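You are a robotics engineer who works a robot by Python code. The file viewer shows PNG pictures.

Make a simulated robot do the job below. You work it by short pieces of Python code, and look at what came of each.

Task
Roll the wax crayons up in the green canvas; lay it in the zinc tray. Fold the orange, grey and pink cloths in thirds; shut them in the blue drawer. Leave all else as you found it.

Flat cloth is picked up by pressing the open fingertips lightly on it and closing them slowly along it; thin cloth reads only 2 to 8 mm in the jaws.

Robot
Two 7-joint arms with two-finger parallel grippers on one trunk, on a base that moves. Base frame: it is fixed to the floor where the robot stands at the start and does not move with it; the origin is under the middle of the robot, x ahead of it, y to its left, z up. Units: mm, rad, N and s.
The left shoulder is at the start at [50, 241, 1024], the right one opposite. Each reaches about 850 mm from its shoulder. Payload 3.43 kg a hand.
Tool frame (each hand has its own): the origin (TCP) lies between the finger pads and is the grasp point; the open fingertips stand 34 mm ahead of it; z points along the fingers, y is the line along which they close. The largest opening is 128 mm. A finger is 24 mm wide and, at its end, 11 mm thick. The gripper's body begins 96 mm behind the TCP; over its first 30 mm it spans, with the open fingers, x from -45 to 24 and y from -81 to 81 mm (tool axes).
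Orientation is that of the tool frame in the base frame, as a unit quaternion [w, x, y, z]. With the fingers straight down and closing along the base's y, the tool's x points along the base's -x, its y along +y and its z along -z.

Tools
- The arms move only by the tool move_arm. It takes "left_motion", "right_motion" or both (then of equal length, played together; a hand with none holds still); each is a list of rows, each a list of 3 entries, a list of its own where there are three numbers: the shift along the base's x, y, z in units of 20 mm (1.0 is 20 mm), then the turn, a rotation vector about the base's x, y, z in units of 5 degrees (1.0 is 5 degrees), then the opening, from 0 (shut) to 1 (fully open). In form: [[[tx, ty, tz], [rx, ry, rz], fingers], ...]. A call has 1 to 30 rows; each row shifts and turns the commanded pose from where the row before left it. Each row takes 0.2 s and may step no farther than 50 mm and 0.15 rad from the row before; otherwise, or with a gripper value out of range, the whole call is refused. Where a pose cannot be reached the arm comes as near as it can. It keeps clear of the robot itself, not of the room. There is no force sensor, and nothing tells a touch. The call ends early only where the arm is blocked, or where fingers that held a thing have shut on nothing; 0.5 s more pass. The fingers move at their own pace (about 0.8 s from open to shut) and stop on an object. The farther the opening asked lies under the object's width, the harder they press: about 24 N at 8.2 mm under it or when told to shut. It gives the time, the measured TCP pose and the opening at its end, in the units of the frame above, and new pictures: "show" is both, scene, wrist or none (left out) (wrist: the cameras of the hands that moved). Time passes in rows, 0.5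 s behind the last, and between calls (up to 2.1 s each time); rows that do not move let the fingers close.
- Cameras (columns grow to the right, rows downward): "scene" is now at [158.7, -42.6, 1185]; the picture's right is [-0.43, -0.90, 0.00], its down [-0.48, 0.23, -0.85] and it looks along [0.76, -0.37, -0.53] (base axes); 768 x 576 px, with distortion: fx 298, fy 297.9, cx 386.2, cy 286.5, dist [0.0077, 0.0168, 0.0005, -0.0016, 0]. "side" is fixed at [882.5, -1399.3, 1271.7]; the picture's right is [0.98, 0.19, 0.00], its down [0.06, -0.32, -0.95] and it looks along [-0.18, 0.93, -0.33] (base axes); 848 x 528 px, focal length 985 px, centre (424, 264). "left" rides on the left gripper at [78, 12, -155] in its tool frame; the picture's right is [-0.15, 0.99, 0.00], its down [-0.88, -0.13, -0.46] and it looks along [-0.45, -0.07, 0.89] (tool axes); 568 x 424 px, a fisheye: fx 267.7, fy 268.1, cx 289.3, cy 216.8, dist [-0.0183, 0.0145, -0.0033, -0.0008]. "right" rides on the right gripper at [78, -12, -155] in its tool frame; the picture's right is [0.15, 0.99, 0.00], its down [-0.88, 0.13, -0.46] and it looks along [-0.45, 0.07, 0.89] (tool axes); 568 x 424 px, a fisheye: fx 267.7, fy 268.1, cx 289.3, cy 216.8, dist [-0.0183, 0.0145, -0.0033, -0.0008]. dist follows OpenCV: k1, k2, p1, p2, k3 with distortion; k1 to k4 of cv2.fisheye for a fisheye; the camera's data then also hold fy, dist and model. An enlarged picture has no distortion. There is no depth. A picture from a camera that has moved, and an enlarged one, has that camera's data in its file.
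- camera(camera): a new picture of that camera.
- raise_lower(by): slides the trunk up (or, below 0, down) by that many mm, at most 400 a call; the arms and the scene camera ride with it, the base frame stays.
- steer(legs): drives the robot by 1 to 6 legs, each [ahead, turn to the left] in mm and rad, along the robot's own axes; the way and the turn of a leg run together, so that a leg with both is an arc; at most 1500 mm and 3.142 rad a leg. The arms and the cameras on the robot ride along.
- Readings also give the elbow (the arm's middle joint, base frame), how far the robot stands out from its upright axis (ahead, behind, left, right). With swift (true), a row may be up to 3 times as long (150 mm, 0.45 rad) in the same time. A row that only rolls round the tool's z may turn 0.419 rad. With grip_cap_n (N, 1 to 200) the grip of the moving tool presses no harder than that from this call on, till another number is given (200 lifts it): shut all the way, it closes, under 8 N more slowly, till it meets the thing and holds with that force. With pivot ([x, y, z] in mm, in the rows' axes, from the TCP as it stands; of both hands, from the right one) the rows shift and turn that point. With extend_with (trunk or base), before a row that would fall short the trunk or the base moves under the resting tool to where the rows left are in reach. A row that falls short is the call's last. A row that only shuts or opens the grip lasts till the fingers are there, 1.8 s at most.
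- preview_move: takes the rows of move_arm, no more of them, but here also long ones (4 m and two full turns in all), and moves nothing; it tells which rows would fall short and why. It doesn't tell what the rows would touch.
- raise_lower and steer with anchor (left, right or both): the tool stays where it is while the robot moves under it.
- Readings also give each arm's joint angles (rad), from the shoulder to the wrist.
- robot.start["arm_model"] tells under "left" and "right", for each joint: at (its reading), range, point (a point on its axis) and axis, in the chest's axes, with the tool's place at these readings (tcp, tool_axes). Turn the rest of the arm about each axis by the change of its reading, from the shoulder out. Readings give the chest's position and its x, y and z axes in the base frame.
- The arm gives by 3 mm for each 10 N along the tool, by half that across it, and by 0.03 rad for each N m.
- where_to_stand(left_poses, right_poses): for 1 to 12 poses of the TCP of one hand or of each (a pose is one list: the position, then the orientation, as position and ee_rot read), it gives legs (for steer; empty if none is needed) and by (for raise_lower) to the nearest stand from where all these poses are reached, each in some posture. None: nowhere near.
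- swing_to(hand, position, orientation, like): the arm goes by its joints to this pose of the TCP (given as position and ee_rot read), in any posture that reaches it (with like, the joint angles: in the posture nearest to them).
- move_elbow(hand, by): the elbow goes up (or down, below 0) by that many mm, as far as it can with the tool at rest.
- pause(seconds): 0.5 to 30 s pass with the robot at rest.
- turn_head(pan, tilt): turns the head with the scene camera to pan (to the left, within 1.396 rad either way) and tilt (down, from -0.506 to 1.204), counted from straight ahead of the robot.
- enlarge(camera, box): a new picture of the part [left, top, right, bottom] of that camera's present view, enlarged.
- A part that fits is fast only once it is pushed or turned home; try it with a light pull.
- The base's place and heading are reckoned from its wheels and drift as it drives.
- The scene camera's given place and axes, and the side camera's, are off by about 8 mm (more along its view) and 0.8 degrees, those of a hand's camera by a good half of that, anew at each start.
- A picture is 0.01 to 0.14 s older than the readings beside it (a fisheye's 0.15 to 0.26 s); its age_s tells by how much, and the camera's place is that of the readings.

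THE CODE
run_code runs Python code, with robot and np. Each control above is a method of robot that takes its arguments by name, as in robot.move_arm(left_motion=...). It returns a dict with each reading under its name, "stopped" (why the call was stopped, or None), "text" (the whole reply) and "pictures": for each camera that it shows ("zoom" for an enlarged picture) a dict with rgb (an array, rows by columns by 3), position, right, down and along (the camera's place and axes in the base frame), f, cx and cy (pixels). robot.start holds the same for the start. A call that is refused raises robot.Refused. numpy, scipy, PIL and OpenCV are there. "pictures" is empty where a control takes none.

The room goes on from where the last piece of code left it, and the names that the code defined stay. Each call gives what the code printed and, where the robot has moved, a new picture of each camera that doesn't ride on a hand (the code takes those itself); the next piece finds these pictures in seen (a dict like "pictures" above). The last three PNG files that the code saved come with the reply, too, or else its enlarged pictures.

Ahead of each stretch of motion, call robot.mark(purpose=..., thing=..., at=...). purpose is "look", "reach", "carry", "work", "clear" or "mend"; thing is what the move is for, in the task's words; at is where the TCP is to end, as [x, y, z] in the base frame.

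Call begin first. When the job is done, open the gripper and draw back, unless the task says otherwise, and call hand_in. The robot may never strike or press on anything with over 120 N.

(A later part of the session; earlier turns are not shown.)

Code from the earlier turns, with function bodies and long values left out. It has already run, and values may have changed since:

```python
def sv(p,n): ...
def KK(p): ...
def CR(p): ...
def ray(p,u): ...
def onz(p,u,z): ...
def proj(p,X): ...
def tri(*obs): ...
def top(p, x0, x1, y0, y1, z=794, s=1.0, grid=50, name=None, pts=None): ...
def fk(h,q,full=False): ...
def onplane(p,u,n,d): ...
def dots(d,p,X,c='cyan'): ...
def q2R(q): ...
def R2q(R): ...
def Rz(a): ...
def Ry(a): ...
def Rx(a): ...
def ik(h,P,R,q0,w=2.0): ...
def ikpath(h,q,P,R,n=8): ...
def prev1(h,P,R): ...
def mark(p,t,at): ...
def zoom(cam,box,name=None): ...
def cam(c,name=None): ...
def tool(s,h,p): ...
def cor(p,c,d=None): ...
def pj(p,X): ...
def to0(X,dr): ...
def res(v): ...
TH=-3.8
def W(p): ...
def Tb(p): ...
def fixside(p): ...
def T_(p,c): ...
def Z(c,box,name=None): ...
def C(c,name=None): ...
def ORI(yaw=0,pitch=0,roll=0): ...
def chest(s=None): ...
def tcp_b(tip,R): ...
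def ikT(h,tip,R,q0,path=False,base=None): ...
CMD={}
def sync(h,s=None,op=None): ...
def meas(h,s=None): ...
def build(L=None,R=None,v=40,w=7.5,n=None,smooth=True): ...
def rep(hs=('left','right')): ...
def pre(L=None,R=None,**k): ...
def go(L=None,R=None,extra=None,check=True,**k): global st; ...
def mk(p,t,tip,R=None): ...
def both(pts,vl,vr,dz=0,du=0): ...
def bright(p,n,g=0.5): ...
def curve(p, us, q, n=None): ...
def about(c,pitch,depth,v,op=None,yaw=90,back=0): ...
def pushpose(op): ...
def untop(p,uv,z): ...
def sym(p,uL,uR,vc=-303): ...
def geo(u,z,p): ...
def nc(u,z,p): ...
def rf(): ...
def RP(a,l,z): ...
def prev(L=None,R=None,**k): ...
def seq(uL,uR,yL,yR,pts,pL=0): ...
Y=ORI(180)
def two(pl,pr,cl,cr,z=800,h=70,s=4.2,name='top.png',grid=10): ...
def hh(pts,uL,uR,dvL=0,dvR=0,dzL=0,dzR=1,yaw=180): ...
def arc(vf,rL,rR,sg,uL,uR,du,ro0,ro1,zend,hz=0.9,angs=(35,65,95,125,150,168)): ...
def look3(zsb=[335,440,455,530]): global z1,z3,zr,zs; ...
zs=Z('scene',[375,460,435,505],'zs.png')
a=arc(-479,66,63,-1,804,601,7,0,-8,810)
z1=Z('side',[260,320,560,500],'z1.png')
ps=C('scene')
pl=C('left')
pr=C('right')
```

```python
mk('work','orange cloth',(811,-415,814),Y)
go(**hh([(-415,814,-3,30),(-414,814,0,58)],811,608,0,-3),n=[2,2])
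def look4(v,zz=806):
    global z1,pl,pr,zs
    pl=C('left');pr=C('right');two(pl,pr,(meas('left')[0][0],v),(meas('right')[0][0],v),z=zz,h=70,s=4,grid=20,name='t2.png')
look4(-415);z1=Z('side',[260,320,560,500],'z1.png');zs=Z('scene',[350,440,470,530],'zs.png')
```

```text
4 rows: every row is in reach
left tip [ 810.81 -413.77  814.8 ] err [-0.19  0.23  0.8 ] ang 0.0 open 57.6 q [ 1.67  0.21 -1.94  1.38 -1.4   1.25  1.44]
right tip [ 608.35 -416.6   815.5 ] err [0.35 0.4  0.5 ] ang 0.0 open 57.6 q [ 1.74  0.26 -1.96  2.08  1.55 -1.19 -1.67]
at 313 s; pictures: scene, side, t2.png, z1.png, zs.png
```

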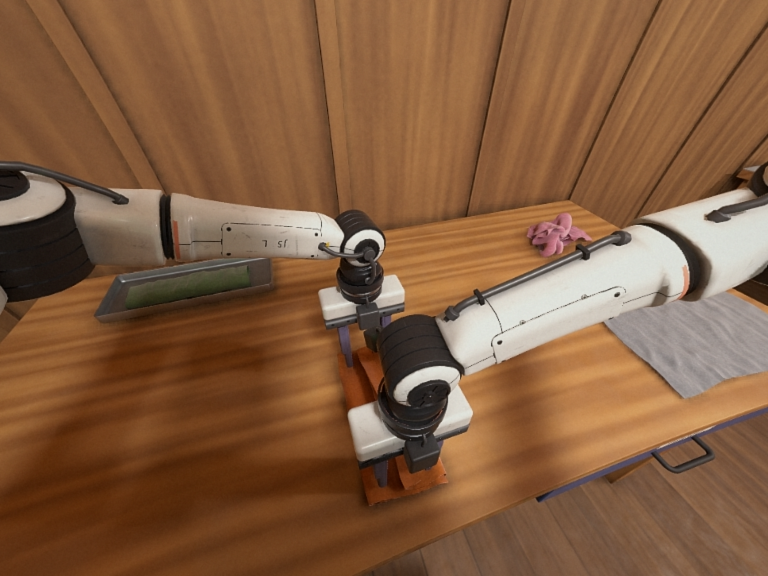

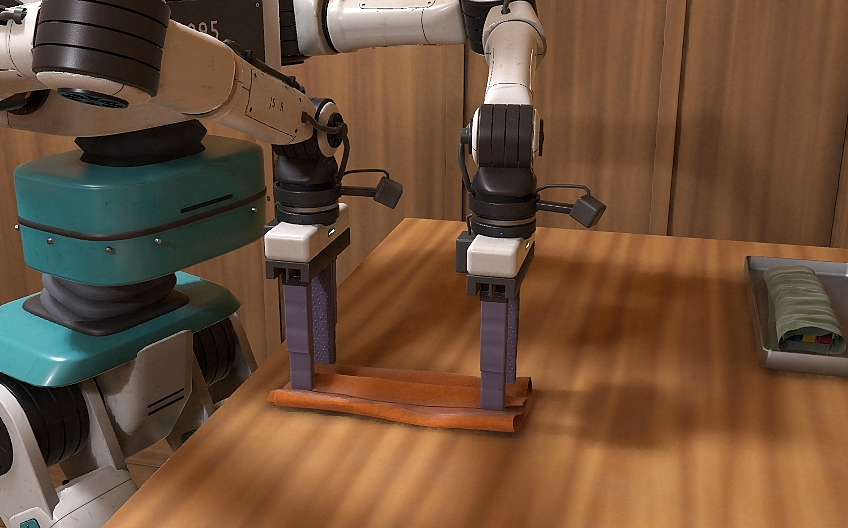

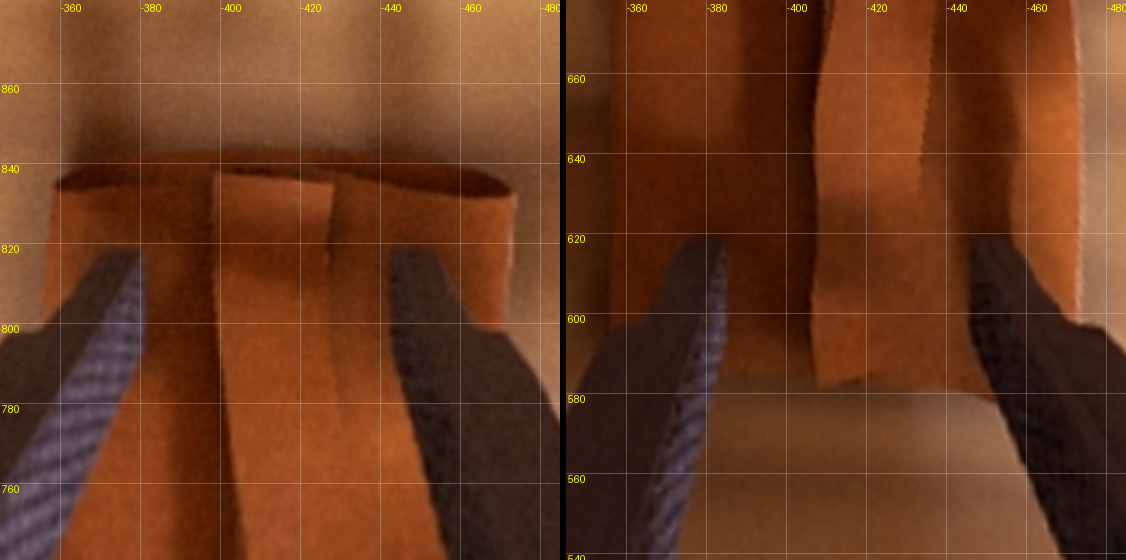

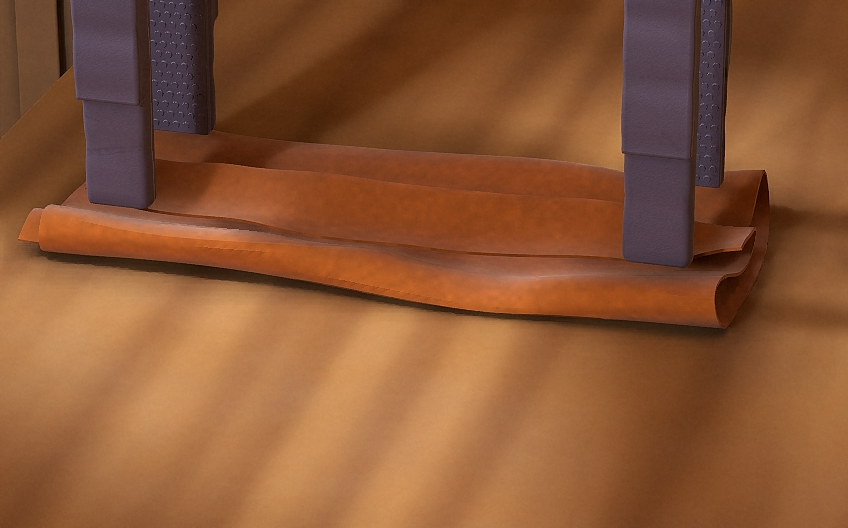

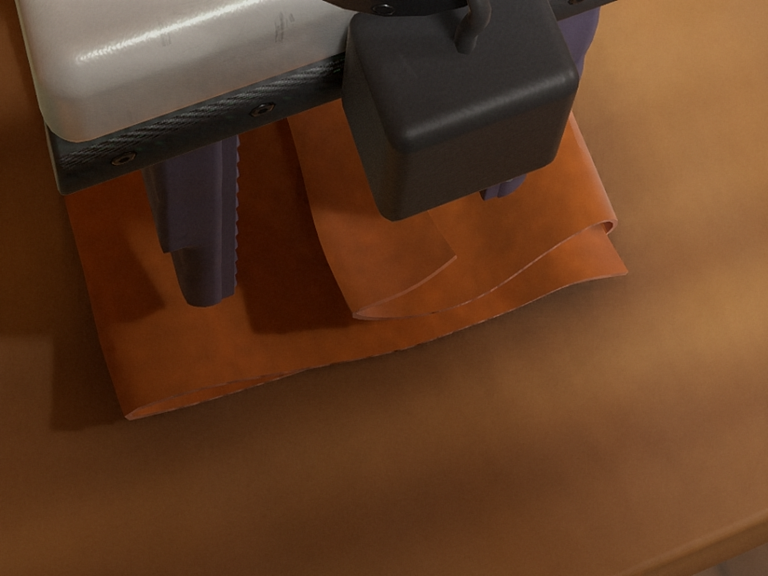

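```python
def stroke(v0,sg,z0,op):
    "v0: hem edge; sg: stroke direction; returns (v,z,roll,opening) of the hand's centre"
    P=[(-13,9),(-10,0),(4,0),(10,5),(19,12),(31,14),(43,12),(54,7),(61,3)]
    return [(v0+sg*(d+op/2),z0+h,0,op) for d,h in P]
mk('work','orange cloth',(811,-315,808),Y)
s=stroke(-428,1,805,104)
go(**hh(s,811,608,0,-6),n=[3,2,2,1,1,1,1,1,1])
look4(-400);z1=Z('side',[260,320,560,500],'z1.png');zs=Z('scene',[350,440,470,530],'zs.png')
```

```text
13 rows: every row is in reach
left tip [ 810.44 -314.68  808.5 ] err [-0.56  0.32  0.5 ] ang 0.1 open 104.2 q [ 1.71  0.52 -2.    1.68 -1.48  1.2   1.44]
right tip [ 608.42 -320.58  809.  ] err [0.42 0.42 0.  ] ang 0.2 open 103.7 q [ 1.69 -0.05 -1.9   1.89  1.58 -1.22 -1.54]
at 316 s; pictures: scene, side, t2.png, z1.png, zs.png
```

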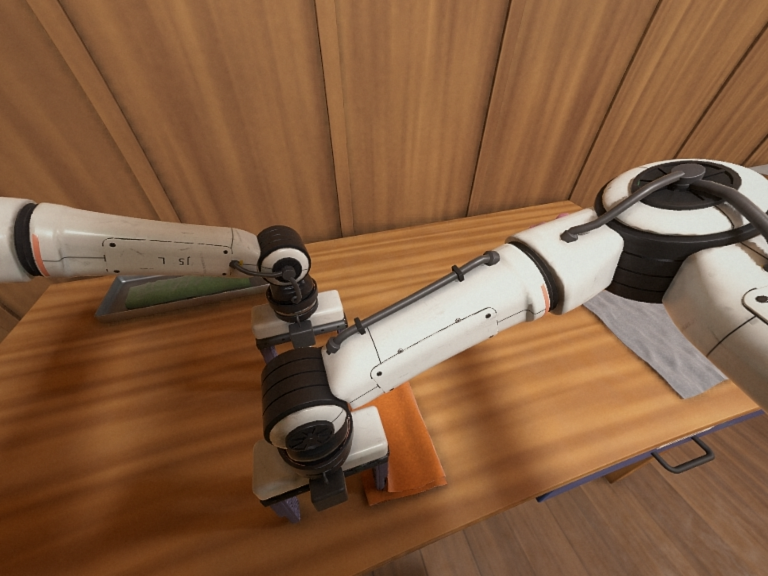

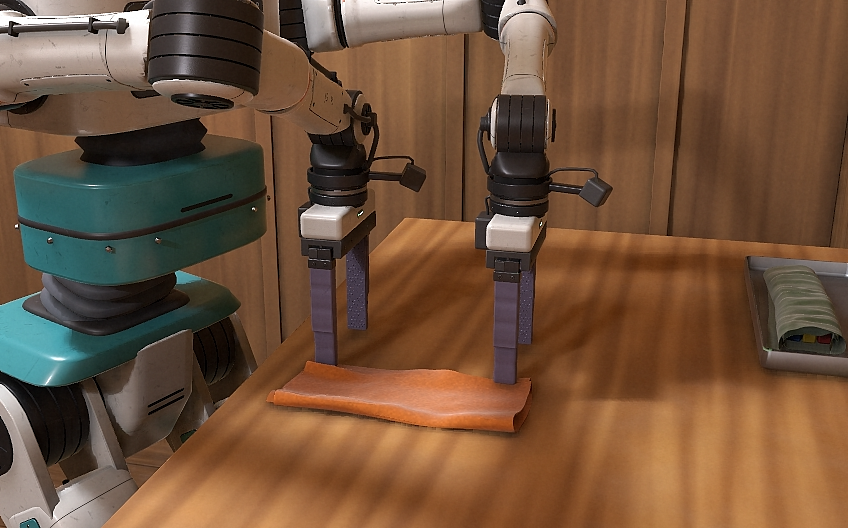

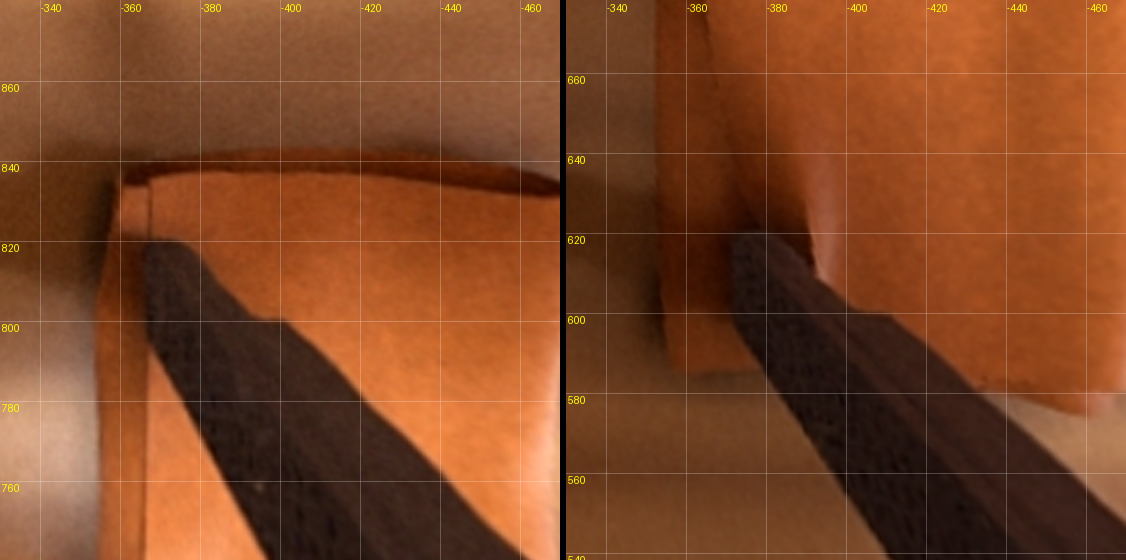

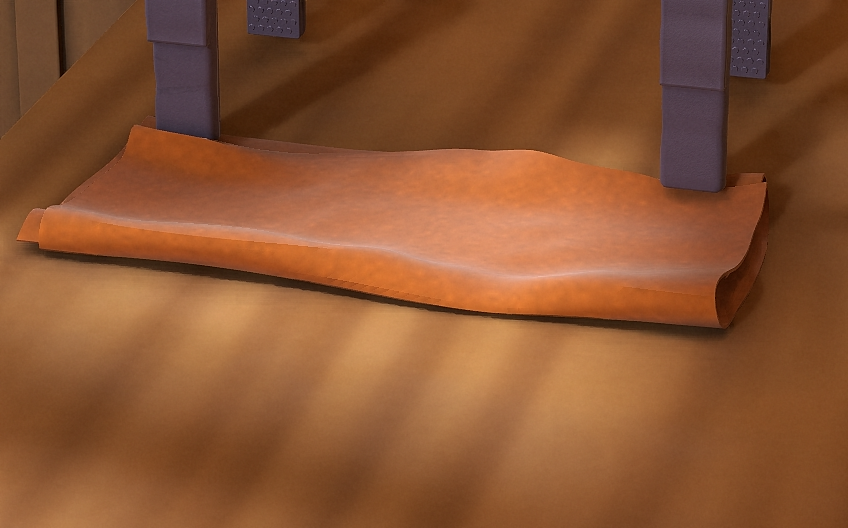

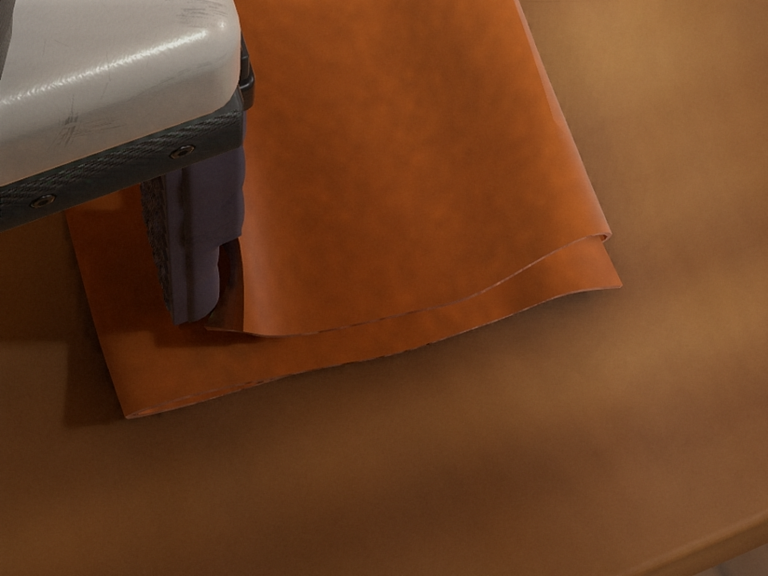

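```python
mk('work','orange cloth',(637,-414,804),Y)
go(L=[((811,-310,835),Y,90),((790,-260,880),Y,60),((760,-230,900),Y,42),None],
   R=[((608,-318,830),Y,100),((630,-395,835),Y,86),((637,-414,815),Y,84),((637,-414,804),Y,84)],n=[2,3,2,2])
zs=Z('scene',[340,400,480,530],'zs.png');z1=Z('side',[240,320,560,500],'z1.png');pr=C('right','right.png')
```

```text
9 rows: every row is in reach
left tip [ 760.25 -230.02  900.4 ] err [ 0.25 -0.02  0.4 ] ang 0.1 open 42.3 q [ 1.96  0.84 -1.97  2.07 -1.39  1.36  1.48]
right tip [ 637.32 -414.24  804.7 ] err [ 0.32 -0.24  0.7 ] ang 0.2 open 81.8 q [ 1.7   0.23 -1.96  1.96  1.55 -1.2  -1.75]
at 319 s; pictures: scene, side, zs.png, z1.png, right.png
```

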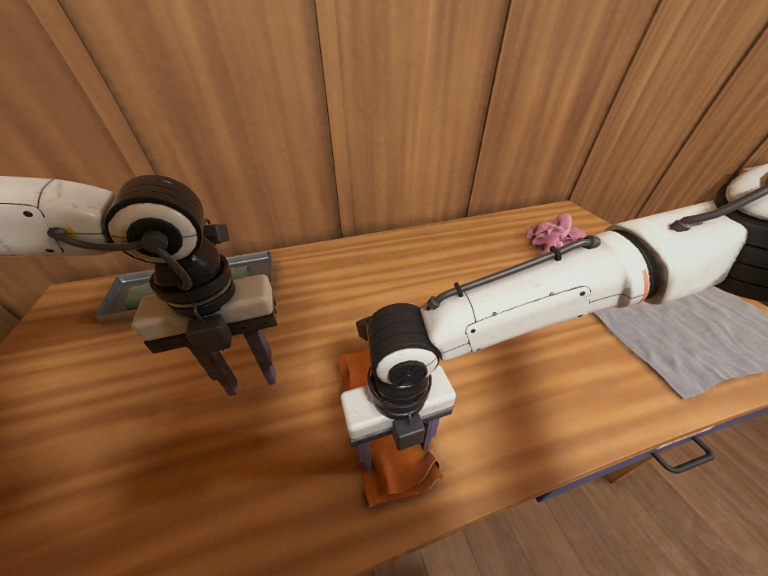

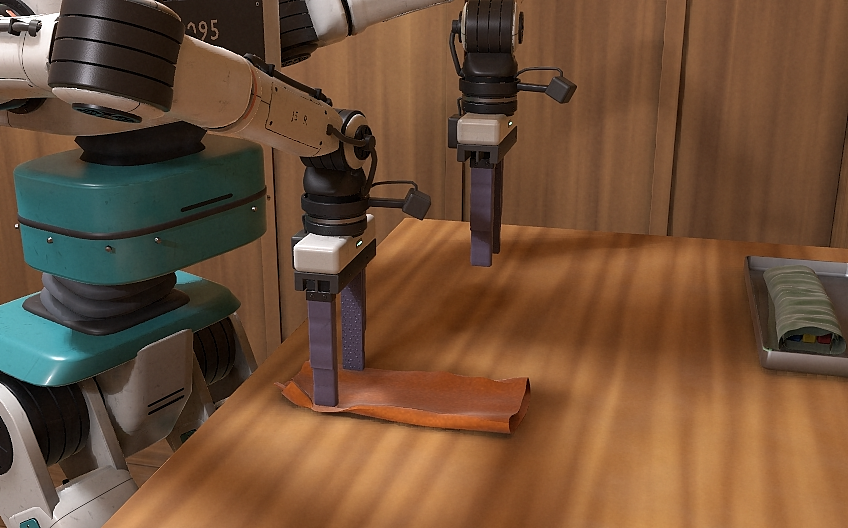

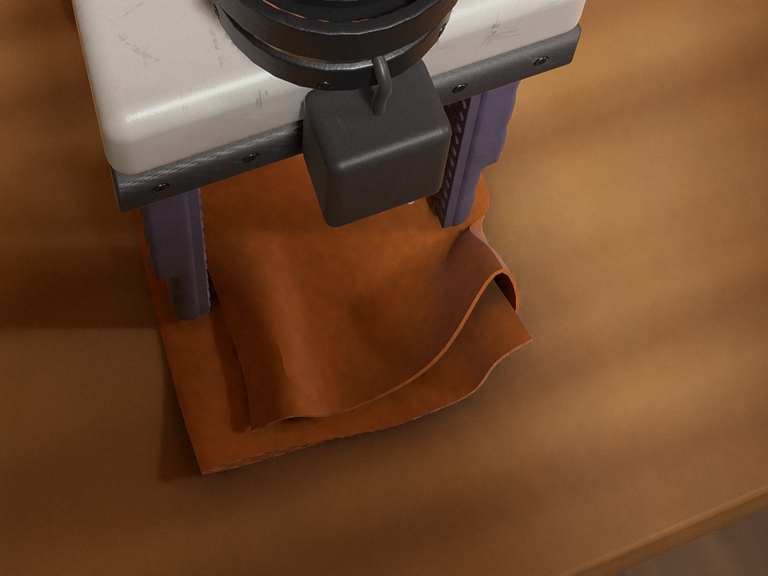

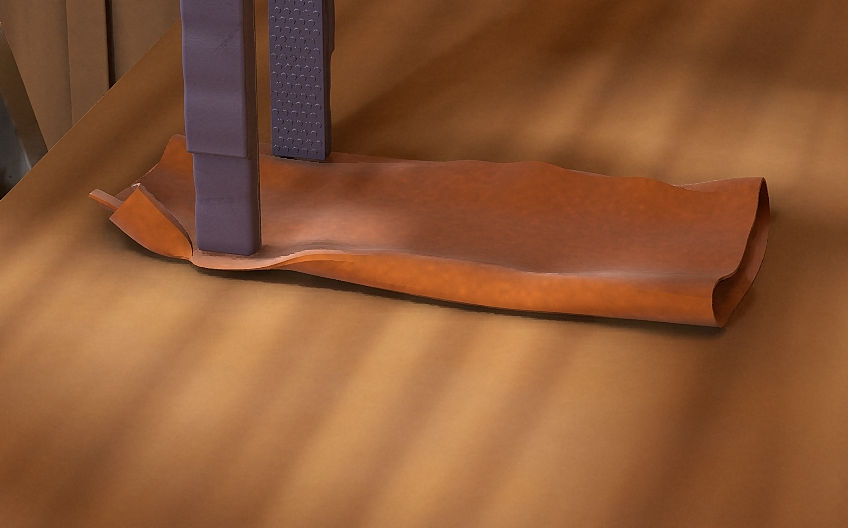

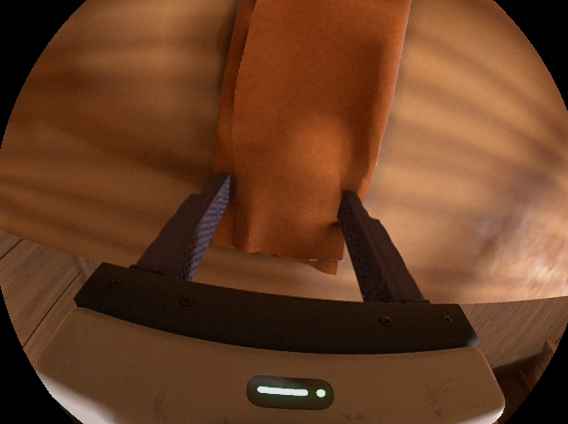

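```python
mk('work','orange cloth',(552,-414,803),Y)
go(R=[((637,-414,803),Y,84),((552,-414,803),Y,84)],n=[1,6],smooth=False)
zs=Z('scene',[350,430,510,576],'zs.png');z1=Z('side',[180,320,500,500],'z1.png');pr=C('right','right.png')
```

```text
7 rows: every row is in reach
right tip [ 552.31 -413.93  804.1 ] err [0.31 0.07 1.1 ] ang 0.3 open 81.8 q [ 1.72  0.26 -1.99  2.26  1.44 -1.19 -1.47]
at 322 s; pictures: scene, side, zs.png, z1.png, right.png
```

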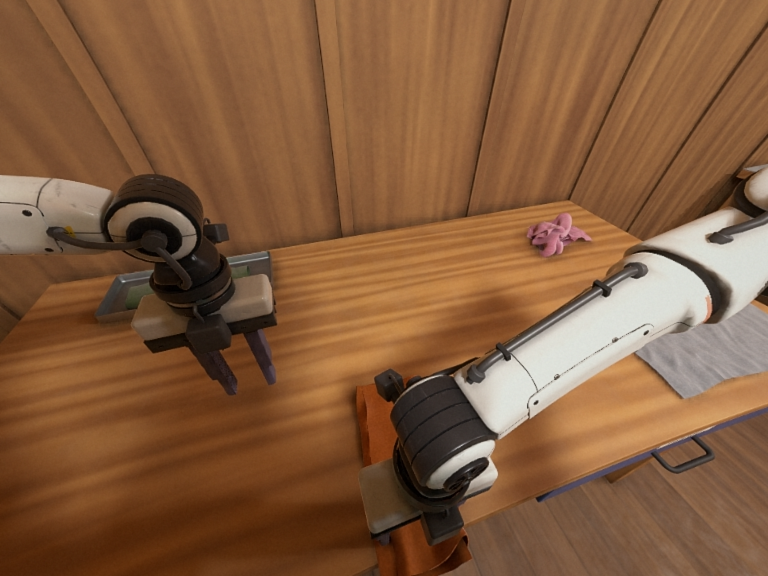

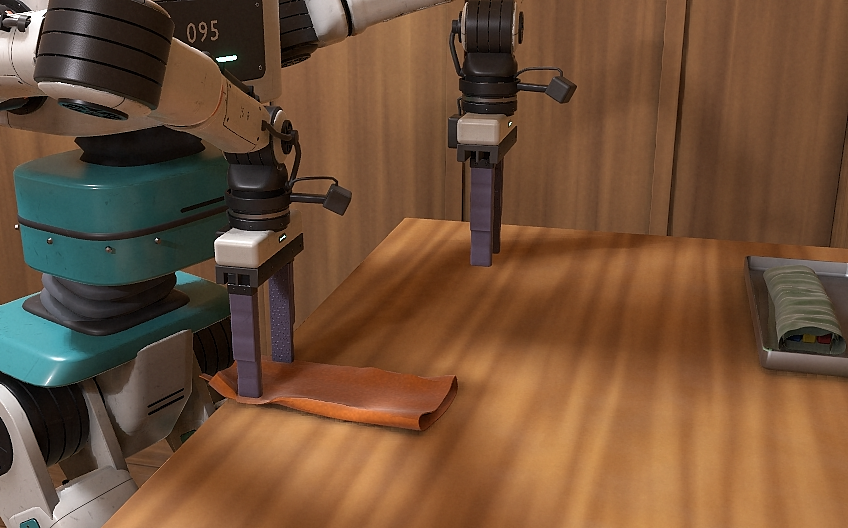

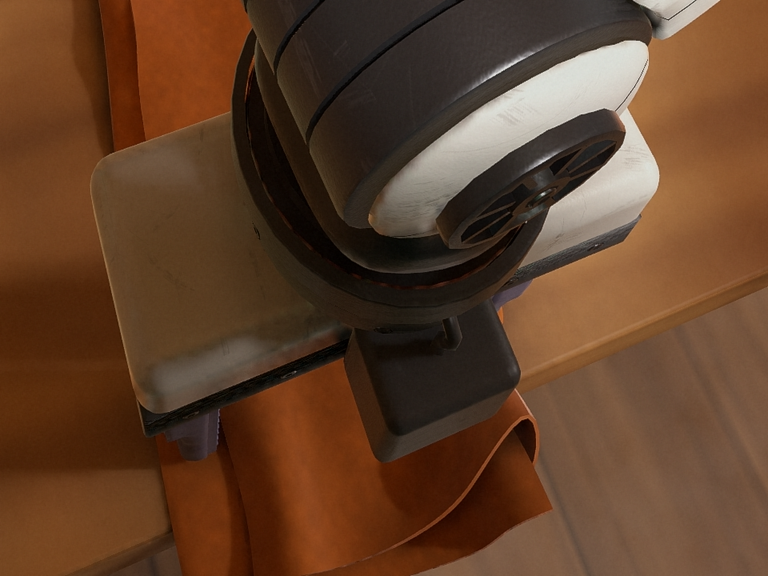

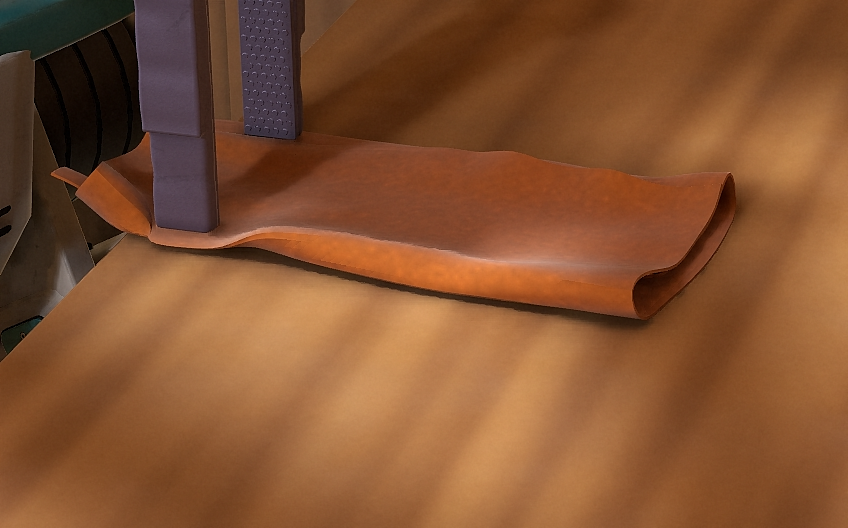

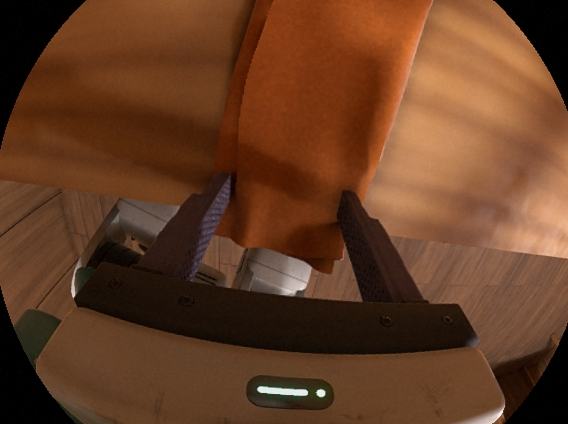

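```python
mk('clear','orange cloth',(565,-640,900),Y)
go(R=[((552,-414,830),Y,84),((565,-520,885),ORI(175),60),((565,-640,900),ORI(165),42)],n=[2,3,3])
zp=Z('scene',[510,190,610,275],'zp.png');z1=Z('side',[180,320,500,500],'z1.png')
ps=C('scene');top(ps,480,1300,-1400,-300,z=800,s=1,name='top.png')
```

```text
10 rows: every row is in reach
right tip [ 565.44 -640.04  899.9 ] err [ 0.44 -0.04 -0.1 ] ang 0.3 open 41.7 q [ 2.    1.12 -1.98  2.29  1.7  -1.43 -2.09]
at 324 s; pictures: scene, side, zp.png, z1.png, top.png
```

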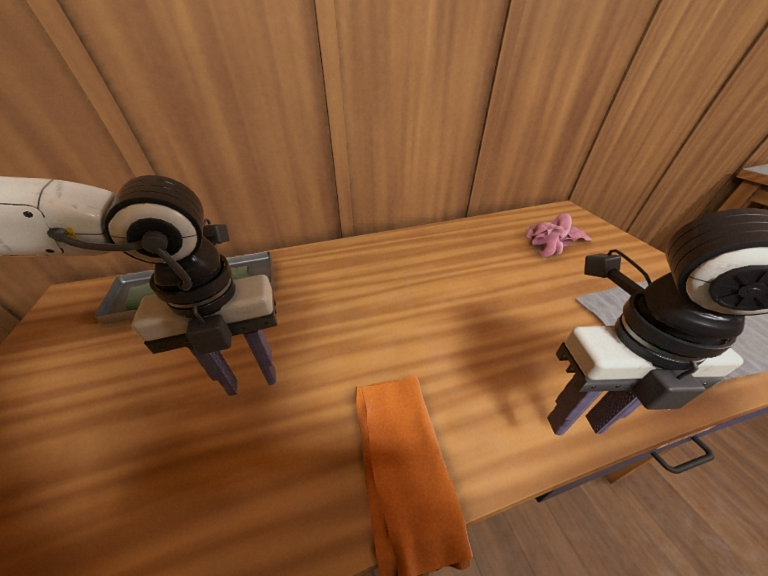

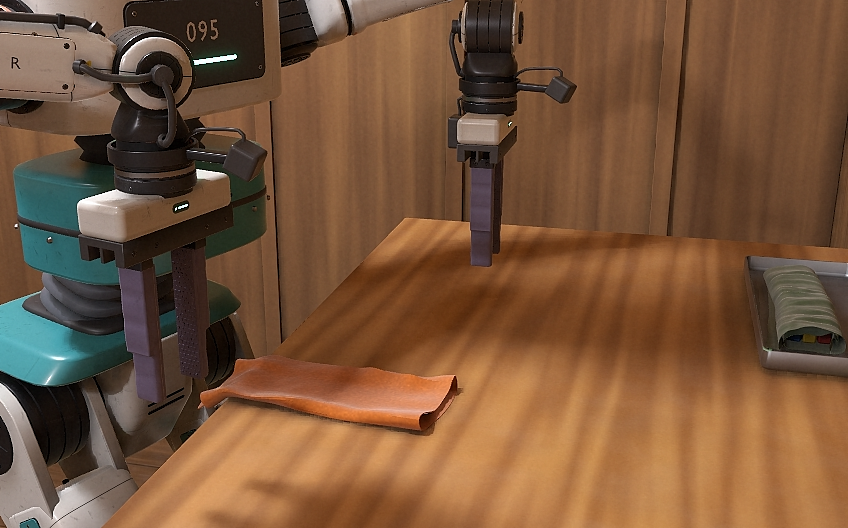

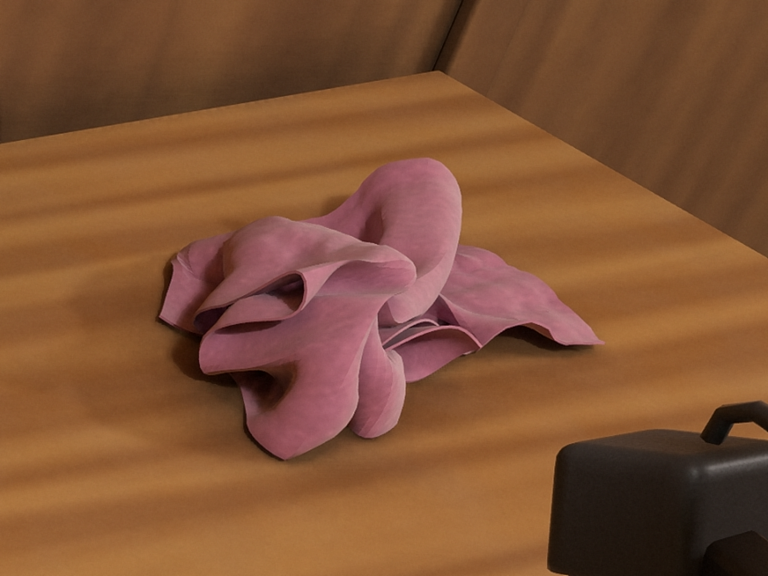

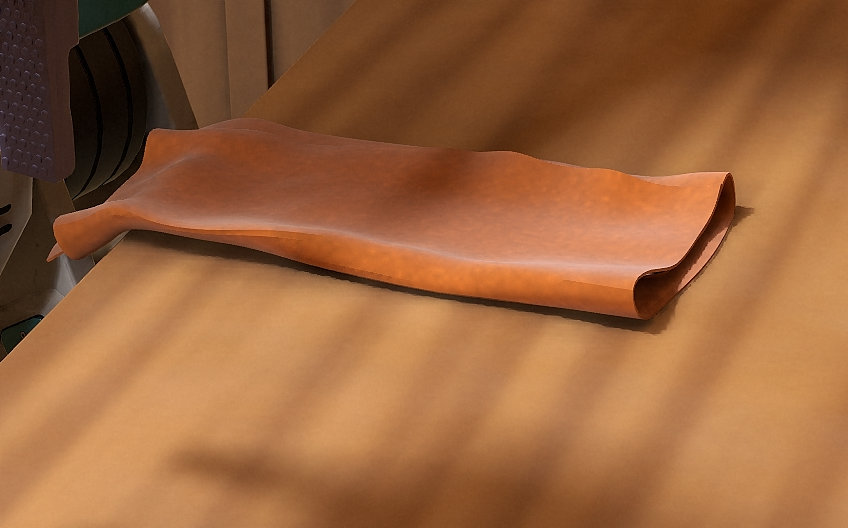

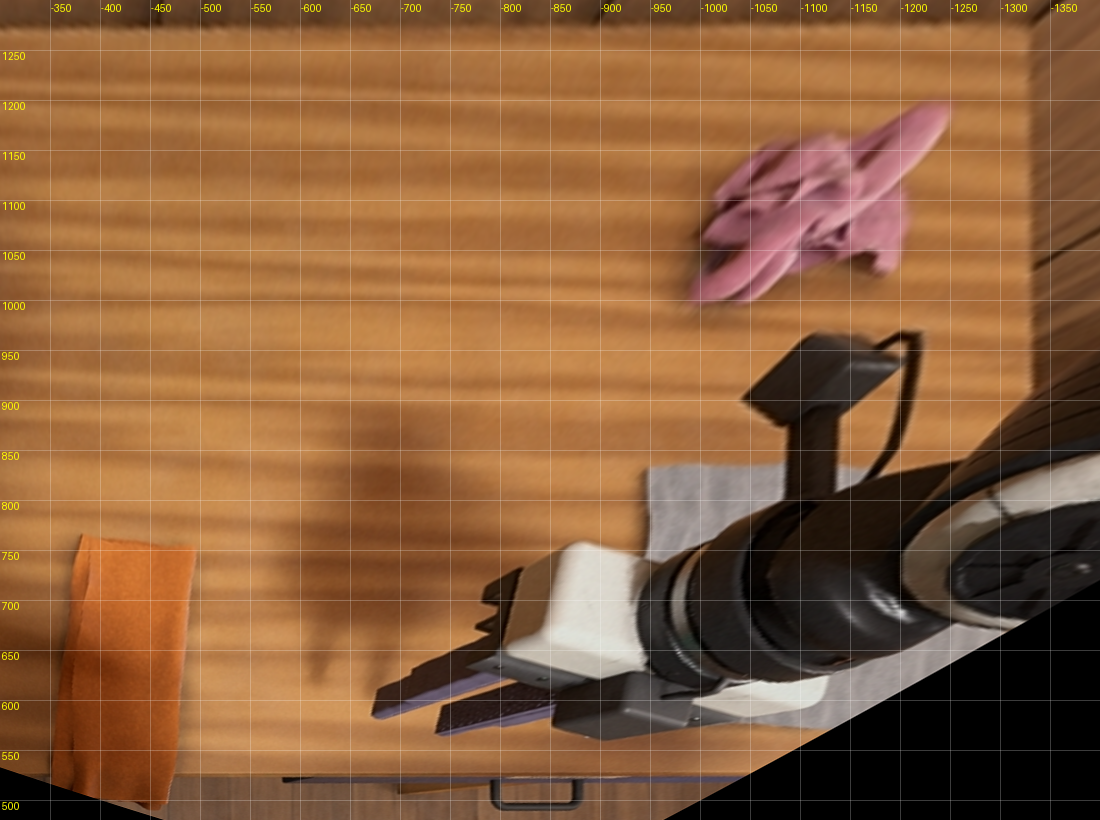

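```python
def simlegs(legs):
    o,hd=rf();p=o[:2].copy();t=np.radians(hd)
    for d,a in legs:
        for i in range(50):
            t+=a/100;p+=d/50*np.array([np.cos(t),np.sin(t)]);t+=a/100
        print(np.round(p),round(np.degrees(t),1))
legs=[[-230,0],[0,-1.19],[534,0],[325,1.19]]
simlegs(legs)
mk('reach','grey cloth',(760,-935,900),Y)
st=robot.steer(legs=legs); print(st['stopped'],rf(),st['t'])
sync('left',op=42);sync('right',op=42);rep()
ps=C('scene');top(ps,480,1300,-1400,-400,z=800,s=1,name='top.png')
```

```text
[ 107. -221.] -18.6
[ 107. -221.] -86.7
[ 137. -754.] -86.7
[ 323. -997.] -18.6
None (array([  316.46, -1011.85,  1154.  ]), np.float64(-18.409974136631593)) 334.5
left tip [ 751.2  -946.36  900.3 ] err [0. 0. 0.] ang 0.0 open 42.3 q [ 1.96  0.85 -1.97  2.07 -1.4   1.36  1.48]
right tip [  557.52 -1357.42   899.9 ] err [0. 0. 0.] ang 0.0 open 41.7 q [ 1.99  1.12 -1.98  2.29  1.69 -1.43 -2.08]
at 335 s; pictures: scene, side, top.png
```

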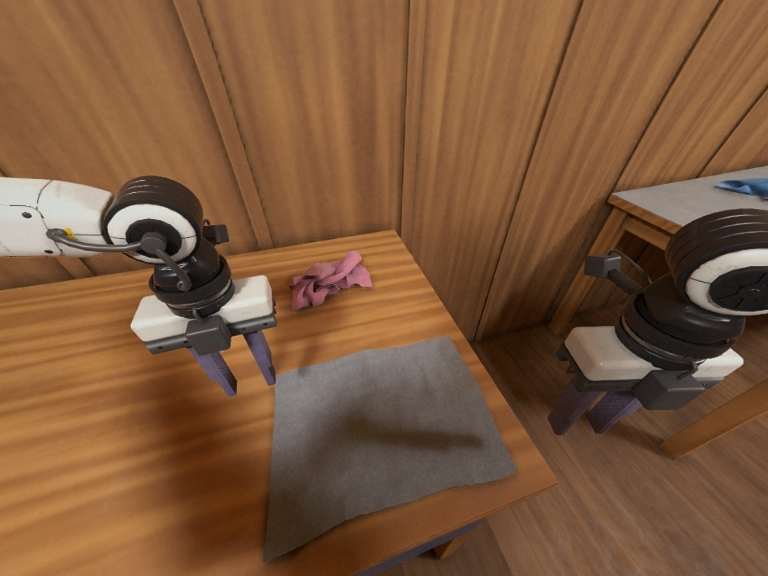

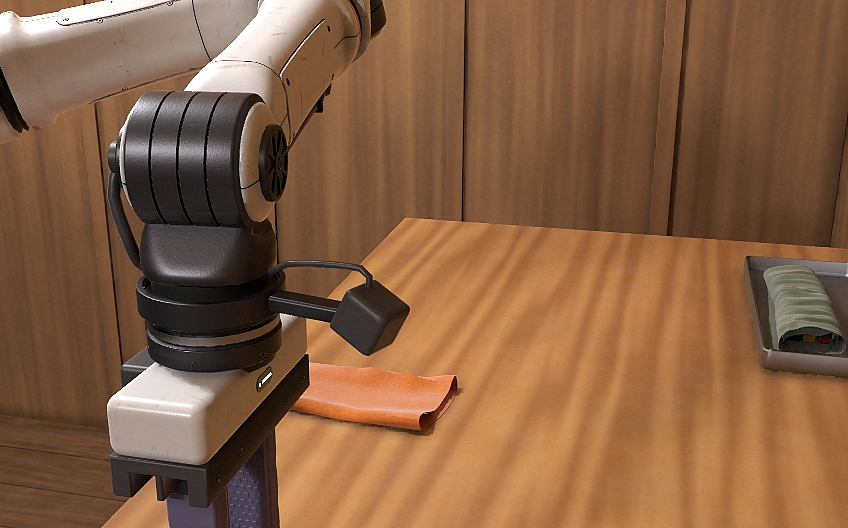

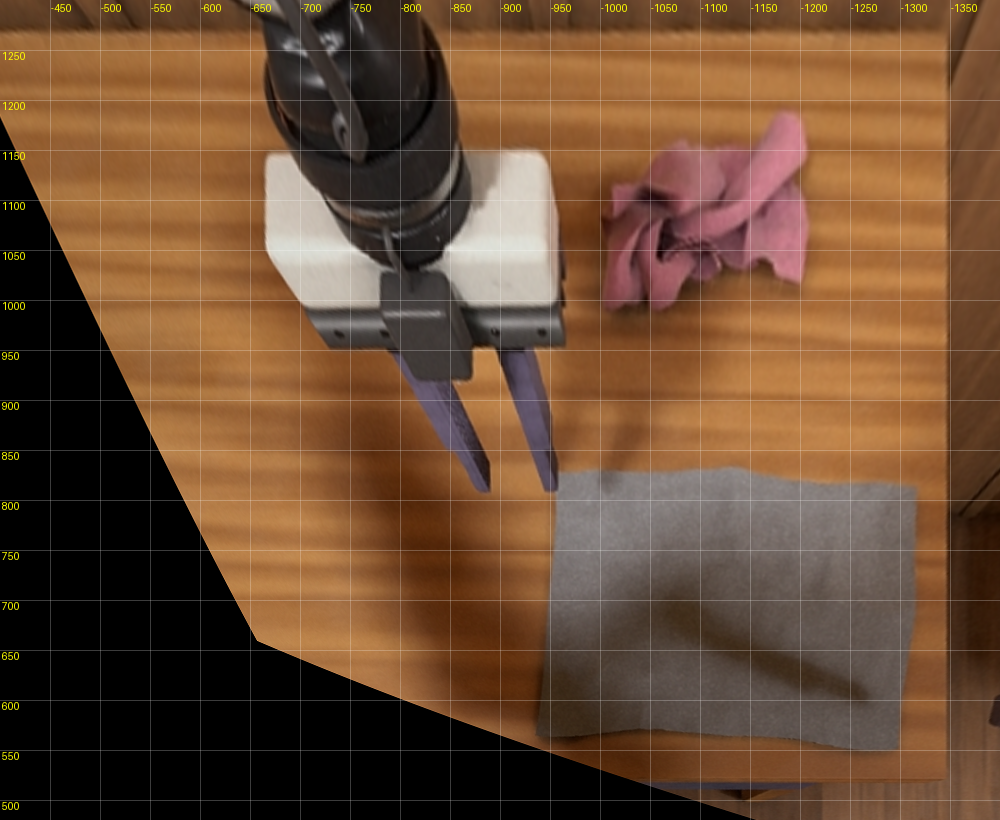

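```python
def setTH(t):
    global TH
    old=TH;TH=t
    for h in CMD: CMD[h]=[Rz(old-t)@CMD[h][0],Rz(old-t)@CMD[h][1],CMD[h][2]]
zp=Z('scene',[275,235,385,320],'zp.png')
setTH(-7.3);rep();print(rf())
ps=C('scene');top(ps,570,940,-1310,-860,z=800.5,s=2,grid=20,name='top.png')
```

```text
left tip [ 807.57 -898.74  900.3 ] err [ 0. -0.  0.] ang 0.0 open 42.3 q [ 1.96  0.85 -1.97  2.07 -1.4   1.36  1.48]
right tip [  639.35 -1320.86   899.9 ] err [0. 0. 0.] ang 0.0 open 41.7 q [ 1.99  1.12 -1.98  2.29  1.69 -1.43 -2.08]
(array([ 377.64, -990.65, 1154.  ]), np.float64(-14.909974136631591))
at 335 s; pictures: zp.png, top.png
```

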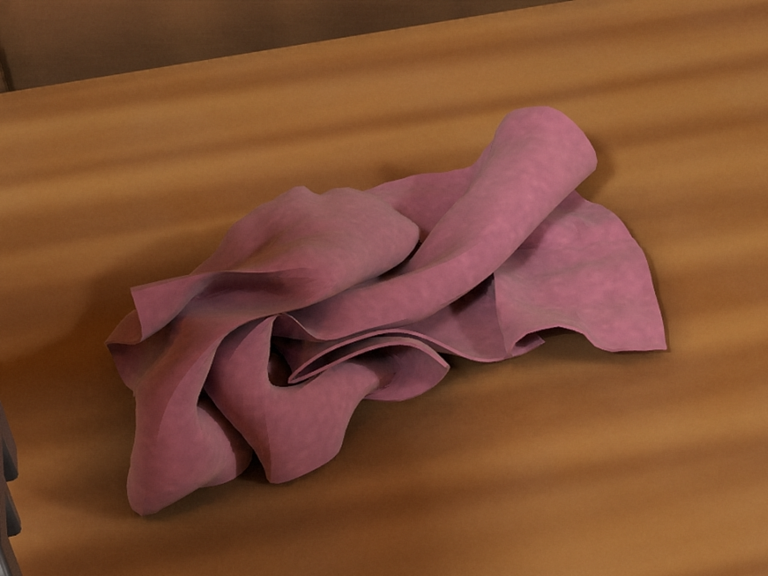

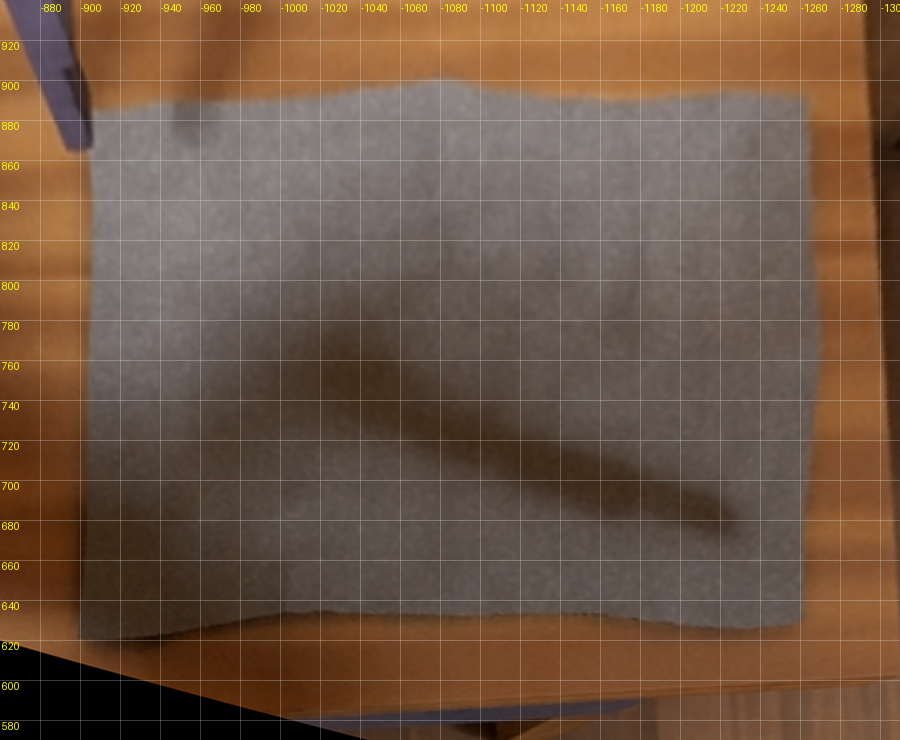

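```python
s=hh([(-930,809,0,42),(-930,799,0,42),(-910,815,8,0),(-980,870,5,0),(-1050,810,0,0),(-1110,808,0,60),(-1206,799,0,42),(-1140,870,0,0),(-1080,810,0,0),(-975,808,0,104)],857,650,0,5)
print(prev(**s))
mk('reach','grey cloth',(857,-930,809),Y)
go(L=[((840,-915,880),Y,42),((857,-930,835),Y,42),((857,-930,809),Y,42)],R=[((645,-1100,880),ORI(176),42),((650,-940,835),Y,42),((650,-925,810),Y,42)],n=[6,5,2])
pl=C('left');pr=C('right');two(pl,pr,(857,-925),(650,-925),z=801,h=65,s=4.4,grid=10,name='t2.png')
```

```text
every row is in reach
13 rows: every row is in reach
left tip [ 857.15 -929.96  808.7 ] err [ 0.15  0.04 -0.3 ] ang 0.3 open 42.3 q [ 1.73  0.68 -2.02  1.81 -1.53  1.2   1.36]
right tip [ 650.17 -924.44  809.6 ] err [ 0.17  0.56 -0.4 ] ang 0.3 open 41.7 q [ 1.69 -0.29 -1.88  1.72  1.64 -1.21 -1.43]
at 338 s; pictures: scene, side, t2.png
```

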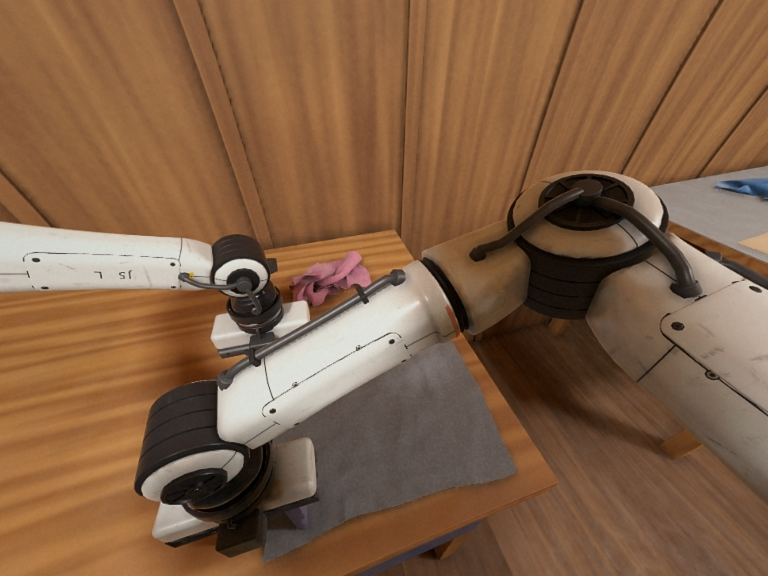

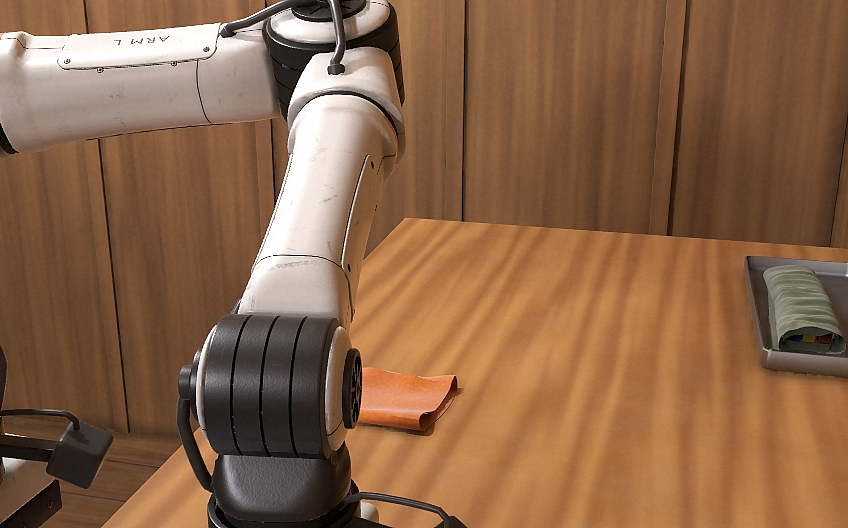

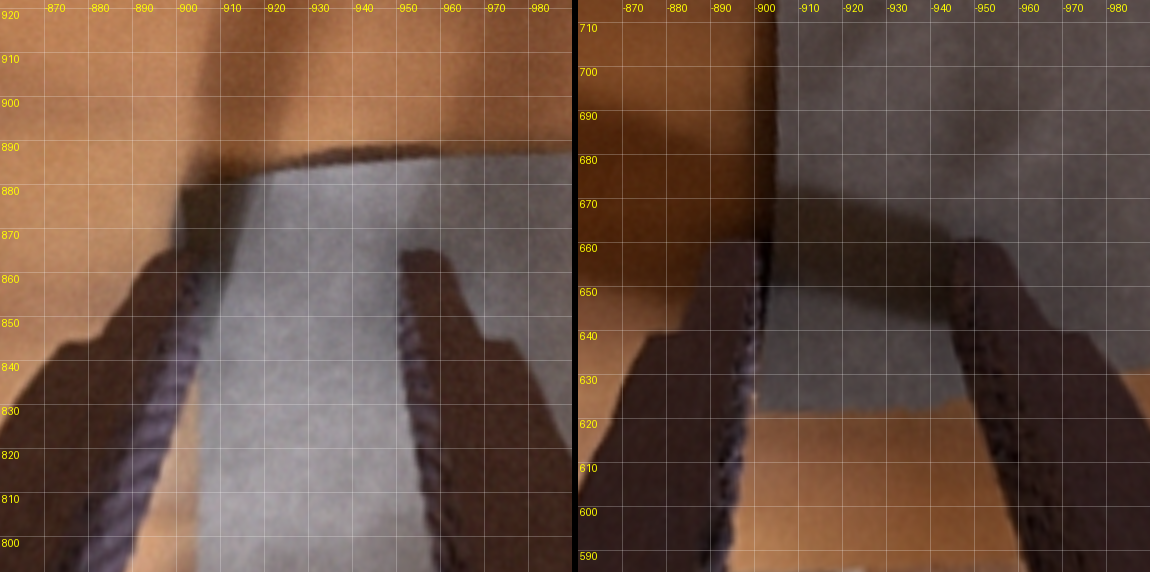

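```python
mk('reach','grey cloth',(855,-930,798.5),Y)
go(**hh([(-930,803,0,42),(-930,798.5,0,42)],855,650,0,-1),n=[1,2])
```

```text
3 rows: every row is in reach
left tip [ 855.36 -930.33  800.7 ] err [ 0.36 -0.33  2.2 ] ang 0.4 open 42.3 q [ 1.72  0.67 -2.03  1.81 -1.55  1.19  1.37]
right tip [ 650.6  -930.94  802.  ] err [0.6  0.06 2.5 ] ang 0.3 open 41.7 q [ 1.68 -0.28 -1.9   1.73  1.62 -1.2  -1.42]
at 339 s; pictures: scene, side
```

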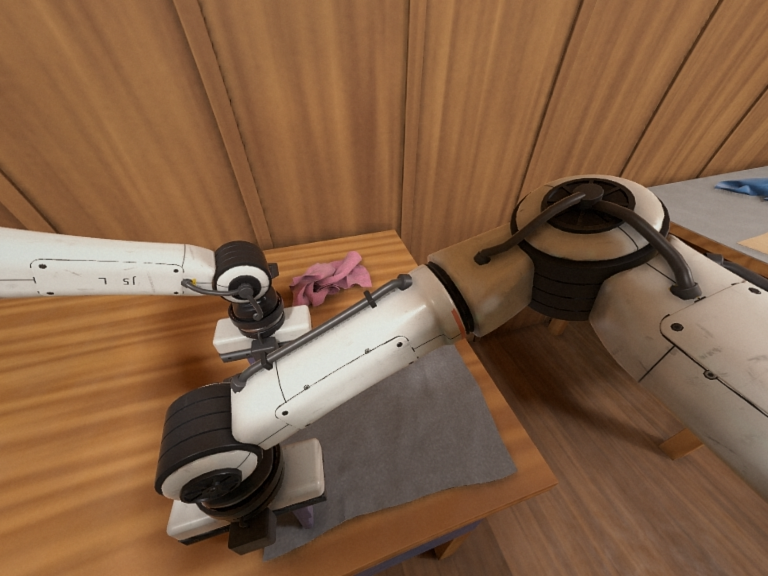

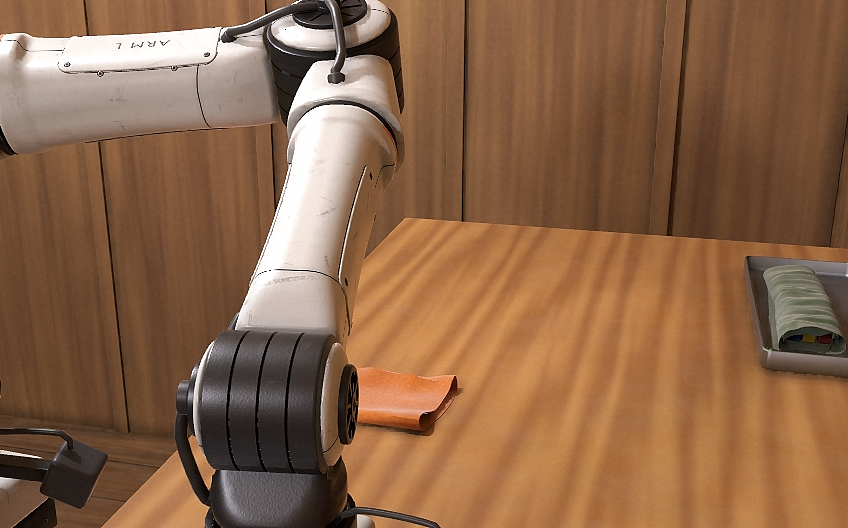

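```python
mk('work','grey cloth',(855,-930,798.5),Y)
go(**hh([(-930,798.5,0,0),(-930,798.5,0,0)],855,650,0,-1),n=[7,1])
pl=C('left');pr=C('right');two(pl,pr,(857,-935),(650,-935),z=801,h=65,s=4.4,grid=10,name='t2.png')
ps=C('scene');top(ps,570,940,-1310,-860,z=800.5,s=2,grid=20,name='top.png')
```

```text
8 rows: every row is in reach
left tip [ 854.51 -930.66  800.8 ] err [-0.49 -0.66  2.3 ] ang 0.1 open 2.7 q [ 1.71  0.67 -2.03  1.81 -1.54  1.19  1.36]
right tip [ 651.19 -931.58  802.  ] err [ 1.19 -0.58  2.5 ] ang 0.3 open 2.6 q [ 1.68 -0.28 -1.9   1.73  1.62 -1.2  -1.42]
at 342 s; pictures: scene, side, t2.png, top.png
```

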